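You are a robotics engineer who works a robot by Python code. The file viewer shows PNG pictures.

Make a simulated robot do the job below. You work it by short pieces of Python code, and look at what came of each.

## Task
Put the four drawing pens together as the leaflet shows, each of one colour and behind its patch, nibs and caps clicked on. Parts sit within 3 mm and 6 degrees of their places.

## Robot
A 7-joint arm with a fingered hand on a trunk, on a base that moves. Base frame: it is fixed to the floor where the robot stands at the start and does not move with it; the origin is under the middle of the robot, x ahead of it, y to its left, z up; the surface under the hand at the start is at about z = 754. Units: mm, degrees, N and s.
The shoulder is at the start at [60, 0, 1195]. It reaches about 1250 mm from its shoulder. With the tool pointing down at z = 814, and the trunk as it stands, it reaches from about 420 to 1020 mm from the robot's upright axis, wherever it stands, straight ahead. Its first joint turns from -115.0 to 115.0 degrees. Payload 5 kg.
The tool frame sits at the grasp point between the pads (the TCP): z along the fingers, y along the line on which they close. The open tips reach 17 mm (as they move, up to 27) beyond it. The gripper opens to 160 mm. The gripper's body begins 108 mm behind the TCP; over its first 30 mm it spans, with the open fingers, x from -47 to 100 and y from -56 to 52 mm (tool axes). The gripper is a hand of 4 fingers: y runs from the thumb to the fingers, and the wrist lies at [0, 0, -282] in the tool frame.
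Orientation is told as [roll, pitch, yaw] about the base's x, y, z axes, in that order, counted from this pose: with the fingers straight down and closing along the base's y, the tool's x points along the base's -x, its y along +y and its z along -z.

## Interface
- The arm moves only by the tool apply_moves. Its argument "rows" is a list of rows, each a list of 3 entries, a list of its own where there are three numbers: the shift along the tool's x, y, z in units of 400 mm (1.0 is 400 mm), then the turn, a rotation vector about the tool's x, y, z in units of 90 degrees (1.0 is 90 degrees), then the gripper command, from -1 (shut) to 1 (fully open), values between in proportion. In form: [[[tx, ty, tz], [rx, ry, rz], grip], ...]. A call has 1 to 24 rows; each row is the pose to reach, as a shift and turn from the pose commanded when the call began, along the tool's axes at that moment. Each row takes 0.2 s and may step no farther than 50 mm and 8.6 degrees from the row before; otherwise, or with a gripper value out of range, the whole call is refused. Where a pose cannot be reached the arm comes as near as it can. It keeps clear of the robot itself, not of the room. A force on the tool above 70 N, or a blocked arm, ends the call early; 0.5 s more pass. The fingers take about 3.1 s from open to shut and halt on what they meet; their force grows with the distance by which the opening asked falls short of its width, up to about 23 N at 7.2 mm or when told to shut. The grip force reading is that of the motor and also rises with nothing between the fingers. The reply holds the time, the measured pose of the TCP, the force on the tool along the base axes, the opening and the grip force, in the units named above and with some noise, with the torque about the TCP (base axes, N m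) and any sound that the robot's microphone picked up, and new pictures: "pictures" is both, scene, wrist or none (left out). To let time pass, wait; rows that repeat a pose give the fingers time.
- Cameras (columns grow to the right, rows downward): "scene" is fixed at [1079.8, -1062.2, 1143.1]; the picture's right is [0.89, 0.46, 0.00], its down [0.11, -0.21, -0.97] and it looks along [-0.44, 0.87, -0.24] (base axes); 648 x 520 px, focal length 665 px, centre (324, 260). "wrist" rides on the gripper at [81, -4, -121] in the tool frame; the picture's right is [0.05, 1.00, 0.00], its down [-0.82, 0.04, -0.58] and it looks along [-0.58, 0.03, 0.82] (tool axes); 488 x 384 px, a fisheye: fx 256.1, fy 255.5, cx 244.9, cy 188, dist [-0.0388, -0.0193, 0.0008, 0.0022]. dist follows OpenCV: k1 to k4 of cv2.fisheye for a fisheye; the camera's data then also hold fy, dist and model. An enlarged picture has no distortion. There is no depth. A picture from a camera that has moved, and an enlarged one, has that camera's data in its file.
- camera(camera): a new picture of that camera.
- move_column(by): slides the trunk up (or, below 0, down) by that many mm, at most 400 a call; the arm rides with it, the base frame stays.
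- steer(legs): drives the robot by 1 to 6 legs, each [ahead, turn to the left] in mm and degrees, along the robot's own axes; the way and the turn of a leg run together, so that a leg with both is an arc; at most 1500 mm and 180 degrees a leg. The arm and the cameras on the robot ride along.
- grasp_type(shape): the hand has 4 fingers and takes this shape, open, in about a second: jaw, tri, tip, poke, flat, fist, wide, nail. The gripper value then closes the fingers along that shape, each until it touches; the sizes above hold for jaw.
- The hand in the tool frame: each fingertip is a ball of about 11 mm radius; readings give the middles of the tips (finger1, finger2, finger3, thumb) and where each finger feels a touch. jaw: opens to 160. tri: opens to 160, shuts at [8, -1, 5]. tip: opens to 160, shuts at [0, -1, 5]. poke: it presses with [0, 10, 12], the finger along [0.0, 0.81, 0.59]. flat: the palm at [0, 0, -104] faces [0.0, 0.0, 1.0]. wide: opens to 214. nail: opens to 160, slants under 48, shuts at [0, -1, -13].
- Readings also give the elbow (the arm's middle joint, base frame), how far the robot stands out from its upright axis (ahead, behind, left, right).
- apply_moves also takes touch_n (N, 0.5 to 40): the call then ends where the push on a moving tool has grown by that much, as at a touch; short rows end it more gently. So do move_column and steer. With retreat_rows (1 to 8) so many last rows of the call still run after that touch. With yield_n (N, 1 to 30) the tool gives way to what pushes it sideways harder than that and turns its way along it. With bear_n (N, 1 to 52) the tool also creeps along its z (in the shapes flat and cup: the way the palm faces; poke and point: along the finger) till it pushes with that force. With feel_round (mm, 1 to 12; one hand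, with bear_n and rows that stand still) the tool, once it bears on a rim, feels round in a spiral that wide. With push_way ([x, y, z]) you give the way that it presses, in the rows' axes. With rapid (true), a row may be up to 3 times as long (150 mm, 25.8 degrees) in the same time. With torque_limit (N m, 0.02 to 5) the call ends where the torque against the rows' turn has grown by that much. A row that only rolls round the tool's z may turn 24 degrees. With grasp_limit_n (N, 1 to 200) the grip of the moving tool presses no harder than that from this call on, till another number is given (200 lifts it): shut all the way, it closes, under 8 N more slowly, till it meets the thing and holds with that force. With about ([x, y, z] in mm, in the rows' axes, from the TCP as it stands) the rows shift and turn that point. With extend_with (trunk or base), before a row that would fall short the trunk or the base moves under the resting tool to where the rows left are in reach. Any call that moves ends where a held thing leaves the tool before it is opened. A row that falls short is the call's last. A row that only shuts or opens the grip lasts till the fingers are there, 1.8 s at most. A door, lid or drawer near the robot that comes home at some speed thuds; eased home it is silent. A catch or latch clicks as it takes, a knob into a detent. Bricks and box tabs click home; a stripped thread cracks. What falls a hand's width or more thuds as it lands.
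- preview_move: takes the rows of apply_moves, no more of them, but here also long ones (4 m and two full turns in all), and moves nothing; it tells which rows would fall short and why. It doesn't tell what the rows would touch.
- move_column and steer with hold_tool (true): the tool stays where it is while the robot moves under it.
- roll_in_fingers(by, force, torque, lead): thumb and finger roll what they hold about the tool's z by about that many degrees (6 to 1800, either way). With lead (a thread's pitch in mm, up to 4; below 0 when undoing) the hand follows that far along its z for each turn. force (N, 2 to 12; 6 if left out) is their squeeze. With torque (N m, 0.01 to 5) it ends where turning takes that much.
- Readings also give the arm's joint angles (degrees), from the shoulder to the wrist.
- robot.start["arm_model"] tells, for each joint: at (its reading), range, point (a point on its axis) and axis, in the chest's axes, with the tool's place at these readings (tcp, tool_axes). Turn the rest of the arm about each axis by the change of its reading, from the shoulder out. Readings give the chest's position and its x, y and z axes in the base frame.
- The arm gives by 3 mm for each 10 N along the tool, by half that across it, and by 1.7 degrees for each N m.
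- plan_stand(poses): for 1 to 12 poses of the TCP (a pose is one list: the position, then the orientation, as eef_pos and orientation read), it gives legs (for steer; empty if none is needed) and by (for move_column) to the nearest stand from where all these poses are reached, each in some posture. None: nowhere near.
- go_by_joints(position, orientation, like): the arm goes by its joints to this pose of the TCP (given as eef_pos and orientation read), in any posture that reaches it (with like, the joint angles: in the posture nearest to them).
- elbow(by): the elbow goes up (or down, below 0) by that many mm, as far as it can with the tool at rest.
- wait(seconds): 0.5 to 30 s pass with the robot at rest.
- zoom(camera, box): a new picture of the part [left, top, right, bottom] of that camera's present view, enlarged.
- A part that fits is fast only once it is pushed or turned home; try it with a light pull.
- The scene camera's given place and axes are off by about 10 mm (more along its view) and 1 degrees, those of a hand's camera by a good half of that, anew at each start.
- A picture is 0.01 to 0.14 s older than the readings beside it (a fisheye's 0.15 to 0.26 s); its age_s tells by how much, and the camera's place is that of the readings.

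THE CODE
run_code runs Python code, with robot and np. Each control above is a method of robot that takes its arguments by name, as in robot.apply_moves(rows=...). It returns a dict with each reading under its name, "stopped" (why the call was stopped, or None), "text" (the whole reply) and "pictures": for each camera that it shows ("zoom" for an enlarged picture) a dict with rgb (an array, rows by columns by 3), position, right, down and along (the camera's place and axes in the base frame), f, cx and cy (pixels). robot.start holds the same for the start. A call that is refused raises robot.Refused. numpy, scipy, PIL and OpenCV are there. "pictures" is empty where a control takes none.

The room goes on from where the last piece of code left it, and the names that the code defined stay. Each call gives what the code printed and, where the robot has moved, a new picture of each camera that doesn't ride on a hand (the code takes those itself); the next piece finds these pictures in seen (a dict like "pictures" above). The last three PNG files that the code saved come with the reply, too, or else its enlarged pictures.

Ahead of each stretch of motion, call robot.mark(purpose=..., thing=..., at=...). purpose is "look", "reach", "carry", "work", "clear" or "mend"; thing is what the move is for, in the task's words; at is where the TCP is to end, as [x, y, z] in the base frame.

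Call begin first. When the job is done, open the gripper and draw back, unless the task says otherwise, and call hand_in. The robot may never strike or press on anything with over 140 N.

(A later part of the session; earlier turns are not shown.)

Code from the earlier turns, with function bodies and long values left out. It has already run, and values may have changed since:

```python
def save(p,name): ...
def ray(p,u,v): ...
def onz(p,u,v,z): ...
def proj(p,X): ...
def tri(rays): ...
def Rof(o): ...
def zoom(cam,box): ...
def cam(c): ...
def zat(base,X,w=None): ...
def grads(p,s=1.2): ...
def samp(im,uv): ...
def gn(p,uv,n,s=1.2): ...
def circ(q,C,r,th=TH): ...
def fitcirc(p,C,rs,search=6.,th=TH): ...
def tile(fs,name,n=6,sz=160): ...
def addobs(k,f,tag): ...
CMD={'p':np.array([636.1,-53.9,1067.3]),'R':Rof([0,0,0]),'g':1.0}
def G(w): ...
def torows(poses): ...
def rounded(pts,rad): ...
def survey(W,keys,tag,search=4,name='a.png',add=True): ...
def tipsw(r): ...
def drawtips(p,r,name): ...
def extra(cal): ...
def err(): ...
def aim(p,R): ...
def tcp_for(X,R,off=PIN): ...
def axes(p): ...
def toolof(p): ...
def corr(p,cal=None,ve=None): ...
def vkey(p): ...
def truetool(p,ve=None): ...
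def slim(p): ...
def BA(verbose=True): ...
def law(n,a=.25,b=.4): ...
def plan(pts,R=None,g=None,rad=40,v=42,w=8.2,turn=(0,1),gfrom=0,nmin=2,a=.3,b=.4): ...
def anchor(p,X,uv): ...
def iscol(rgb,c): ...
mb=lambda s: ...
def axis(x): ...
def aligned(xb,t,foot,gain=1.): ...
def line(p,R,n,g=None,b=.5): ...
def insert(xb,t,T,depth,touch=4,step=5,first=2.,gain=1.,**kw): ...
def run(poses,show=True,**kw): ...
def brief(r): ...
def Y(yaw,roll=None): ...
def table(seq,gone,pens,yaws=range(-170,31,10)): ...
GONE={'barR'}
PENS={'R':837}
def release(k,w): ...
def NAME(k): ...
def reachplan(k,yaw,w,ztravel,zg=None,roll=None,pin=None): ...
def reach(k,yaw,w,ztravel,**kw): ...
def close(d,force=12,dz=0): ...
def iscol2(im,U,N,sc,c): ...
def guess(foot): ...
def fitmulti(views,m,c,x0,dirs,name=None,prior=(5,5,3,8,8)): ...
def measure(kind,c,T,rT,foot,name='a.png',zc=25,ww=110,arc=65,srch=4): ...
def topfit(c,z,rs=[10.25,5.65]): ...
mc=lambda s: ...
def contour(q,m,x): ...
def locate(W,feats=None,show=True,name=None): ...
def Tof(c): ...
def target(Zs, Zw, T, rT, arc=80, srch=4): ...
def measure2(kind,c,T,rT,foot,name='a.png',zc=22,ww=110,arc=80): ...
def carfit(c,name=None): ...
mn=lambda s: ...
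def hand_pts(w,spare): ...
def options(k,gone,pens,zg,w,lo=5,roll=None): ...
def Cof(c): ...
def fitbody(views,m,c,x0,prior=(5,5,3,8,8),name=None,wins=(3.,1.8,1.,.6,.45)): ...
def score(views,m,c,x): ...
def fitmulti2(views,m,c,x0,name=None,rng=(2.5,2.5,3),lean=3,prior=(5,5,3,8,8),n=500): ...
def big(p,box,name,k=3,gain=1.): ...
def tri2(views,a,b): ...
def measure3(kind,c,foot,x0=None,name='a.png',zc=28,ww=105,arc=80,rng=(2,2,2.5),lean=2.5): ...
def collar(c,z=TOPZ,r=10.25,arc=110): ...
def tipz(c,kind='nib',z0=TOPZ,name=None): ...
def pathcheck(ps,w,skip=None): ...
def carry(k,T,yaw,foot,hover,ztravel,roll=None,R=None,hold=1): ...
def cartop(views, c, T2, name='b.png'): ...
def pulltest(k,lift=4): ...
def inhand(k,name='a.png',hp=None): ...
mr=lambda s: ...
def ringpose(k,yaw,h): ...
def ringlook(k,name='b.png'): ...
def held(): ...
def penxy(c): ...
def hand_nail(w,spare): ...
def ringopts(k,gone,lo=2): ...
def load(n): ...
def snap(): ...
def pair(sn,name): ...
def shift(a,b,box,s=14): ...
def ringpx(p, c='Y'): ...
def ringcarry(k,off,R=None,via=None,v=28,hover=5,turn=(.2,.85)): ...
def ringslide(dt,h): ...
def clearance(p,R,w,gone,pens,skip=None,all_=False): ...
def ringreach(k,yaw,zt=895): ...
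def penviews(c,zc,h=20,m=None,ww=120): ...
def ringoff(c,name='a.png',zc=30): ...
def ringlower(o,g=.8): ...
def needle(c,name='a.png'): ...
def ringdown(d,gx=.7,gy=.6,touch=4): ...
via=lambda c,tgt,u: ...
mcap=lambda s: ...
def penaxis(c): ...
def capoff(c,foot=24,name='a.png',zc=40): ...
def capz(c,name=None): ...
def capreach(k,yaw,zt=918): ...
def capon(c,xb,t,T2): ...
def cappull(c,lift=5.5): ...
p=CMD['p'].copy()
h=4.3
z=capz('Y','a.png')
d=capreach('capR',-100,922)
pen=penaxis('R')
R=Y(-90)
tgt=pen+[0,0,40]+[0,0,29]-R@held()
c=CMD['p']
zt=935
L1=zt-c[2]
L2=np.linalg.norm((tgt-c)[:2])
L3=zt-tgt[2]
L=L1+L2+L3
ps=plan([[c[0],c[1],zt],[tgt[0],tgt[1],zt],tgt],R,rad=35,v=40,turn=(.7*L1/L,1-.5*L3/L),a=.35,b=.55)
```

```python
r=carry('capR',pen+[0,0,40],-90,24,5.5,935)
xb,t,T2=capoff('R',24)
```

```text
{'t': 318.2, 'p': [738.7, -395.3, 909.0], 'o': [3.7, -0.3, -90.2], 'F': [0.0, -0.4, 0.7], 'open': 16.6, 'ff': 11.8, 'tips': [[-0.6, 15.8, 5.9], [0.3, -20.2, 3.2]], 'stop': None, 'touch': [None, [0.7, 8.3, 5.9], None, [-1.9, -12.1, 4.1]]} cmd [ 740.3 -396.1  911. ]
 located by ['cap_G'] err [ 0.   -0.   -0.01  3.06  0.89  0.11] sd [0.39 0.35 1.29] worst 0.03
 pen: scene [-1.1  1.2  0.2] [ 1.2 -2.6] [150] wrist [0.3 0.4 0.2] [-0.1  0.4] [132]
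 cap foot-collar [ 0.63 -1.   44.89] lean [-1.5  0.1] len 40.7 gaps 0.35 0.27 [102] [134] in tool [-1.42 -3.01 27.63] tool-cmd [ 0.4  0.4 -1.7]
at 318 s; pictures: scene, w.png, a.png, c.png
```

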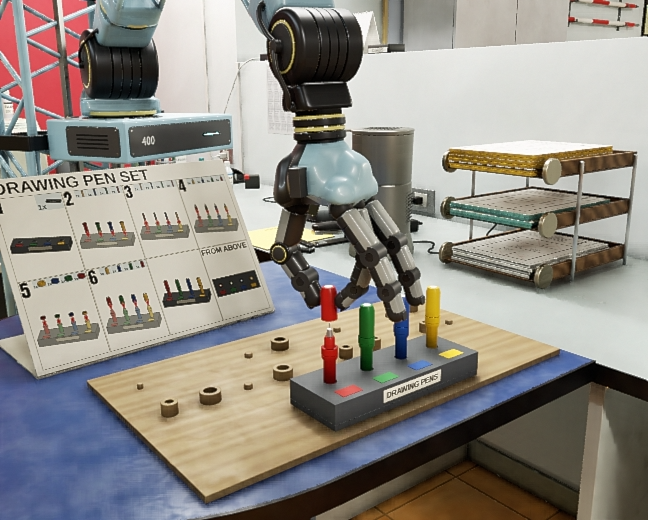

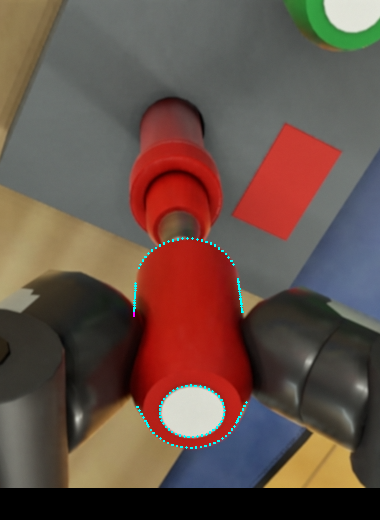

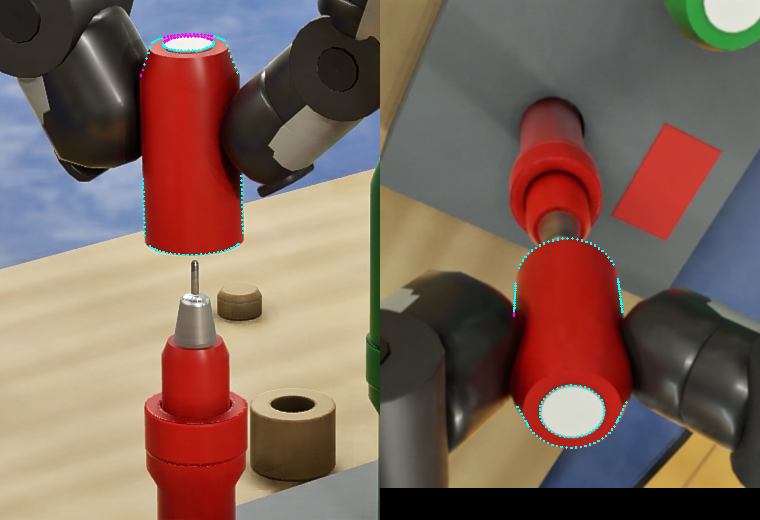

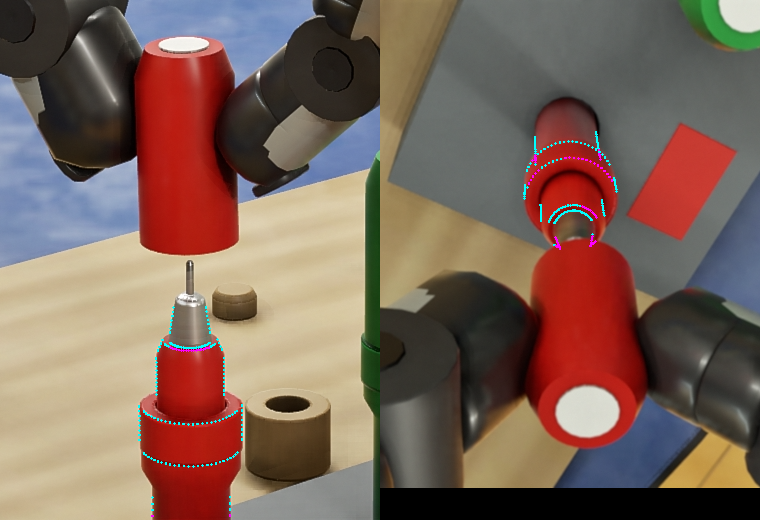

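```python
pr=PENS.pop('R')
m=pathcheck([(CMD['p']-[0,0,a],CMD['R'],-1) for a in (0,15,30,42)],17,'capR'); PENS['R']=pr; print(m)
assert m[0]>5
ok=capon('R',xb,t,T2); print(ok)
```

```text
(np.float64(32.42074284004933), 'penG', 3)
{'t': 320.9, 'p': [739.6, -396.6, 875.1], 'o': [3.2, -0.2, -89.7], 'F': [-0.6, -0.2, 1.9], 'open': 17.2, 'ff': 12.5, 'tips': [[-0.6, 15.8, 5.9], [0.3, -20.2, 3.2]], 'stop': "stopped in row 9: the force on the tool changed by as much as was asked; the commanded pose now lies on the row's line, as far along as the tool got", 'touch': [None, [0.3, 9.3, 4.7], None, [-2.3, -11.1, 4.2]]} cmd [ 740.1 -395.1  875.1]
 foot depth about 25.0
(array([ -1.04,  -0.53, 887.58]), array([5.04]), np.float64(1.0))
{'t': 322.1, 'p': [738.5, -393.9, 872.3], 'o': [3.2, -0.2, -89.7], 'F': [0.0, 0.7, 9.5], 'open': 17.4, 'ff': 11.8, 'tips': [[-0.6, 15.8, 5.9], [0.3, -20.2, 3.2]], 'stop': None, 'touch': [None, [-0.4, 9.5, 5.2], None, [-2.3, -10.9, 3.2]]} cmd [ 740.1 -395.1  869.5]
(array([ -1.58,  -0.81, 887.7 ]), array([4.99]), np.float64(1.0))
False
at 322 s; pictures: scene, a.png
```

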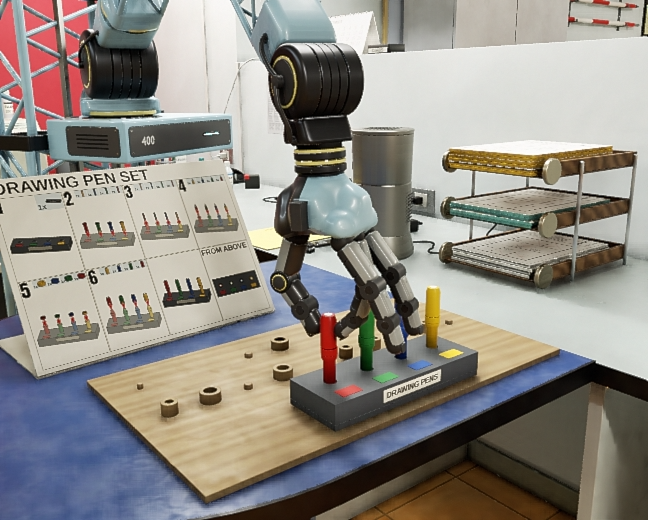

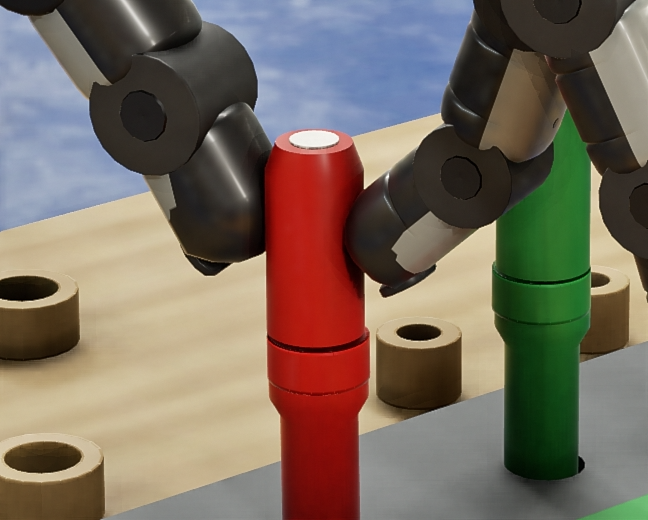

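```python
p=CMD['p'].copy(); r=run([(p+np.array([.25,.1,-1])*a,CMD['R'],-1) for a in(1.2,2.4,3.4)],touch_n=9); print(capz('R','a.png'))
```

```text
{'t': 323.0, 'p': [740.4, -393.8, 872.4], 'o': [3.2, -0.2, -89.6], 'F': [-0.1, -0.1, 15.5], 'open': 17.8, 'ff': 11.8, 'tips': [[-0.6, 15.8, 5.9], [-0.2, -20.2, 3.3]], 'stop': None, 'touch': [None, [0.0, 9.4, 4.6], None, [-2.4, -11.2, 3.0]], 'heard': 'snap'} cmd [ 740.9 -394.8  866.1]
(array([  0.34,   0.17, 886.19]), array([5.01]), np.float64(1.0))
at 323 s; pictures: scene, a.png
```

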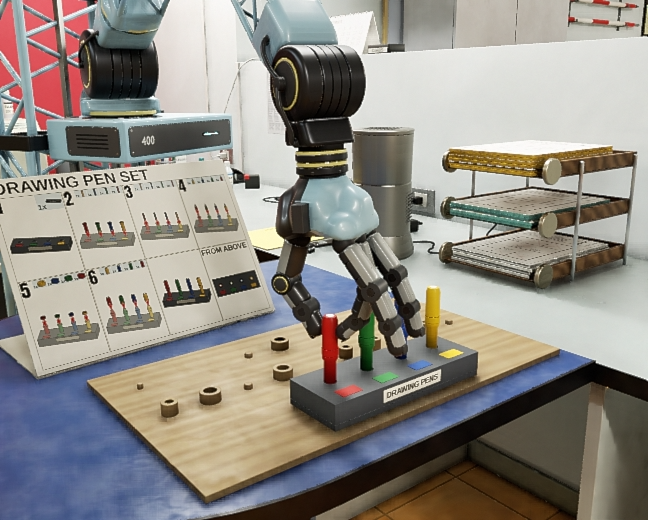

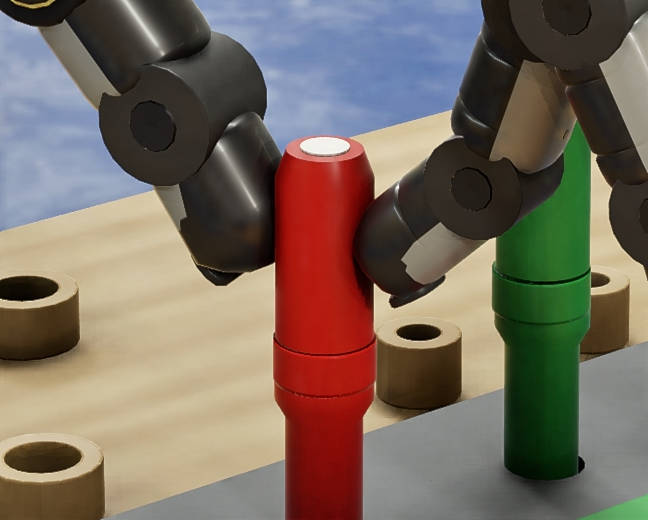

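```python
ok=cappull('R',6); print(ok); print(capz('R','b.png'))
```

```text
cap rose 4.5, barrel rose 4.4 (fit 0.4) None
{'t': 325.0, 'p': [741.1, -393.9, 874.4], 'o': [3.1, 0.0, -89.7], 'F': [0.0, -0.6, 0.7], 'open': 17.3, 'ff': 11.6, 'tips': [[-0.6, 15.8, 5.9], [-0.6, -20.7, 2.8]], 'stop': "stopped in row 2: the force on the tool changed by as much as was asked; the commanded pose now lies on the row's line, as far along as the tool got", 'touch': [None, [-0.1, 9.2, 5.1], None, [-1.7, -11.3, 4.0]]} cmd [ 740.9 -394.8  874.4]
True
(array([  0.16,   0.08, 886.9 ]), array([4.99]), np.float64(1.0))
at 325 s; pictures: scene, a.png, b.png
```

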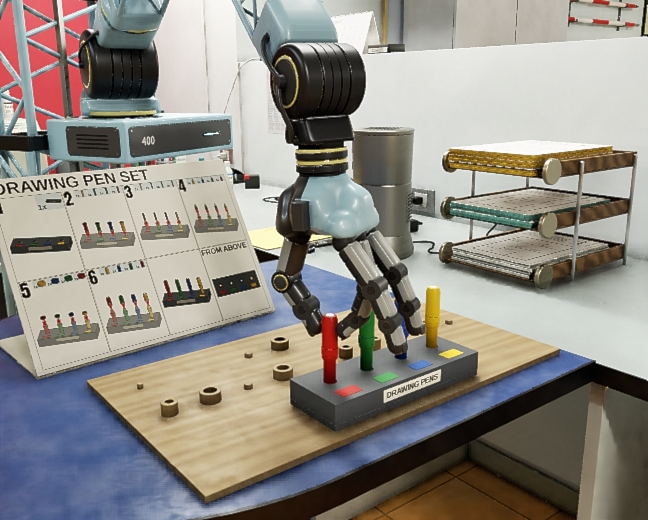

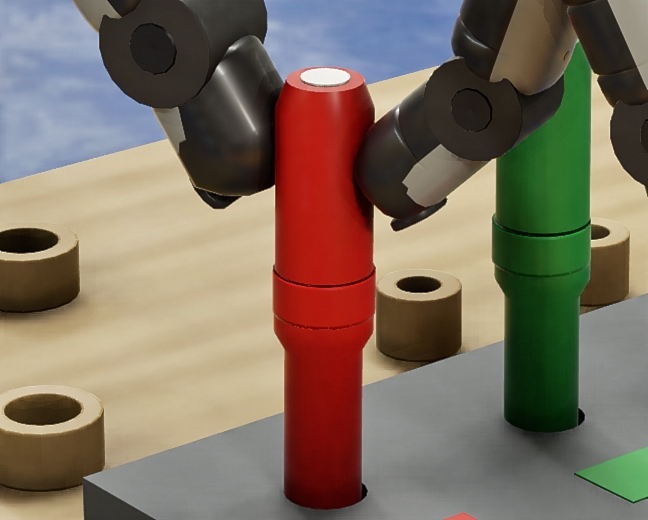

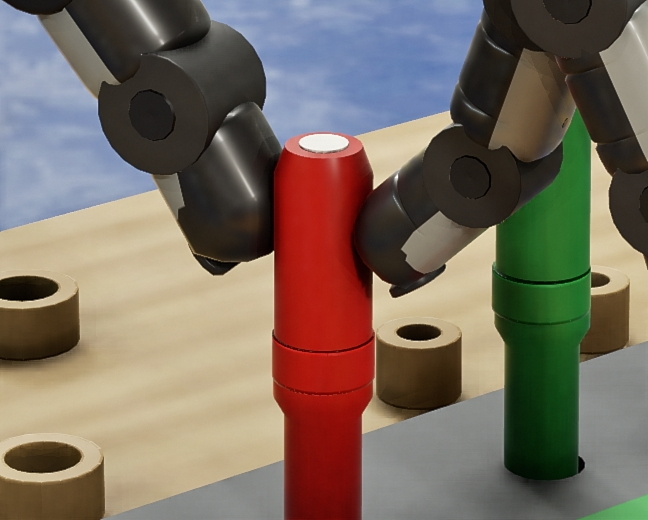

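```python
c=CMD['p'].copy(); end=np.array([c[0]-60,c[1]+25,1000.])
ps=plan([[c[0],c[1],950],end],CMD['R'],rad=30,v=35)
for q in ps: print(np.round(q[0],1),q[2:])
```

```text
[ 740.9 -394.8  885.8] (-1,)
[ 740.9 -394.8  913.7] (-1,)
[ 736.4 -392.9  944.8] (-1,)
[ 718.  -385.3  969.1] (-1,)
[ 696.  -376.1  987.4] (-1,)
[ 683.2 -370.7  998.1] (-1,)
[ 680.9 -369.8 1000. ] (-1,)
at 325 s; pictures: none, as the robot has not moved
```

```python
robot.mark(purpose='clear',thing='red cap',at=list(map(float,end)))
run([(CMD['p'],CMD['R'],G(35))]); GONE.add('capR'); PENS['R']=887
ps=plan([[c[0],c[1],950],end],CMD['R'],rad=30,v=30)
ps=[(p,R,G(35) if p[2]<925 else G(35+(p[2]-925)/75*65)) for p,R,g in ps]
m=pathcheck(ps,36,'capR'); print(m); assert m[0]>8
r=run(ps)
for k in 'RGBY': print(k,capz(k))
z=robot.zoom(camera='scene',box=[280,265,490,435]); save(z['pictures']['zoom'],'a.png')
z=robot.zoom(camera='scene',box=[0,150,280,380]); save(z['pictures']['zoom'],'b.png')
save(cam('wrist'),'c.png')
```

```text
{'t': 326.7, 'p': [741.1, -393.9, 874.0], 'o': [3.1, 0.0, -89.7], 'F': [-0.6, 0.7, 0.4], 'open': 34.9, 'ff': 0.1, 'tips': [[-0.4, 27.6, 5.9], [-0.4, -29.8, 3.4]], 'stop': None, 'mean force': [-0.07, 0.15, 0.42]} cmd [ 740.9 -394.8  874.4]
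(np.float64(32.00852095414865), 'penG', 0)
{'t': 328.8, 'p': [681.1, -367.9, 999.2], 'o': [3.1, 0.0, -89.7], 'F': [0.5, -0.7, 0.3], 'open': 75.5, 'ff': 0.0, 'tips': [[-0.2, 48.8, 5.7], [-0.5, -50.0, 5.2]], 'stop': None} cmd [ 680.9 -369.8 1000. ]
R (array([ -0.68,  -0.34, 887.05]), array([5.01]), np.float64(1.0))
G (array([ -0.76,  -0.33, 886.99]), array([5.04]), np.float64(1.0))
B (array([  0.08,   0.03, 886.68]), array([4.99]), np.float64(1.0))
Y (array([ -0.64,  -0.2 , 887.01]), array([4.93]), np.float64(1.0))
at 329 s; pictures: scene, a.png, b.png, c.png
```

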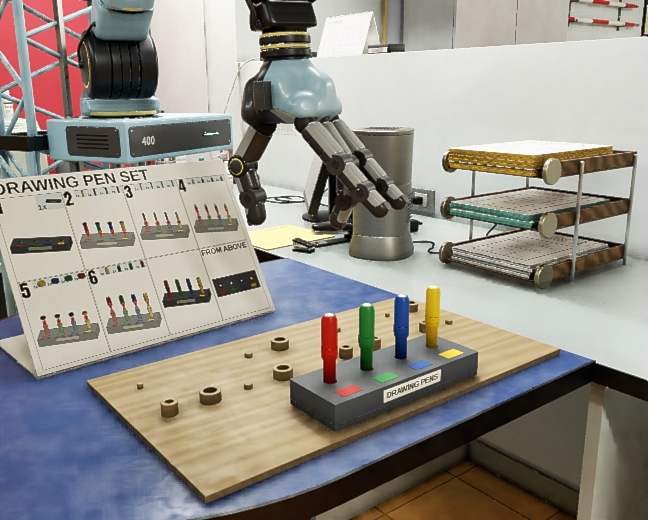

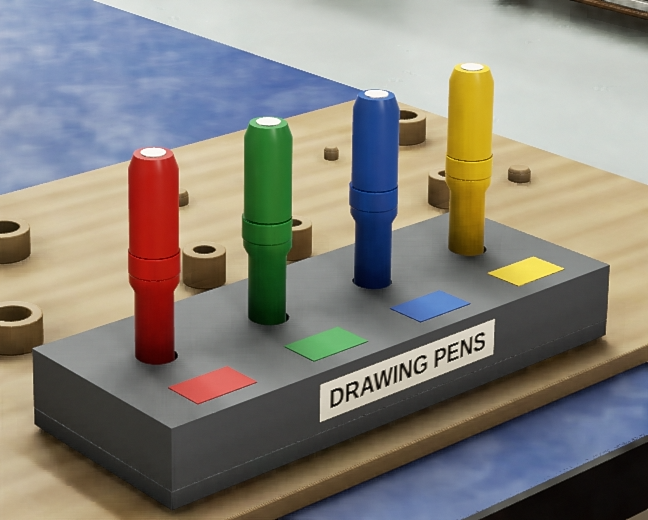

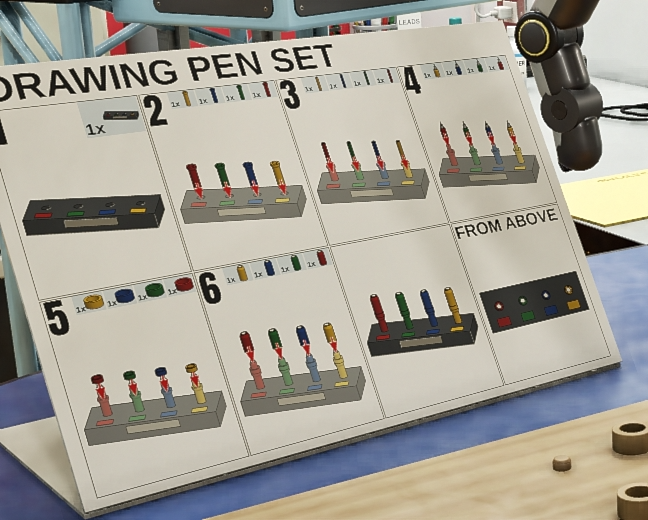

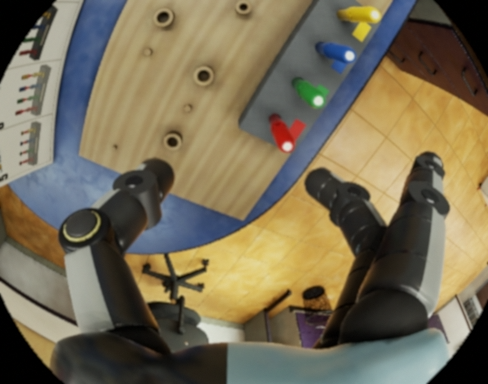

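Request:
hand_in()

```text
Handed in.
```

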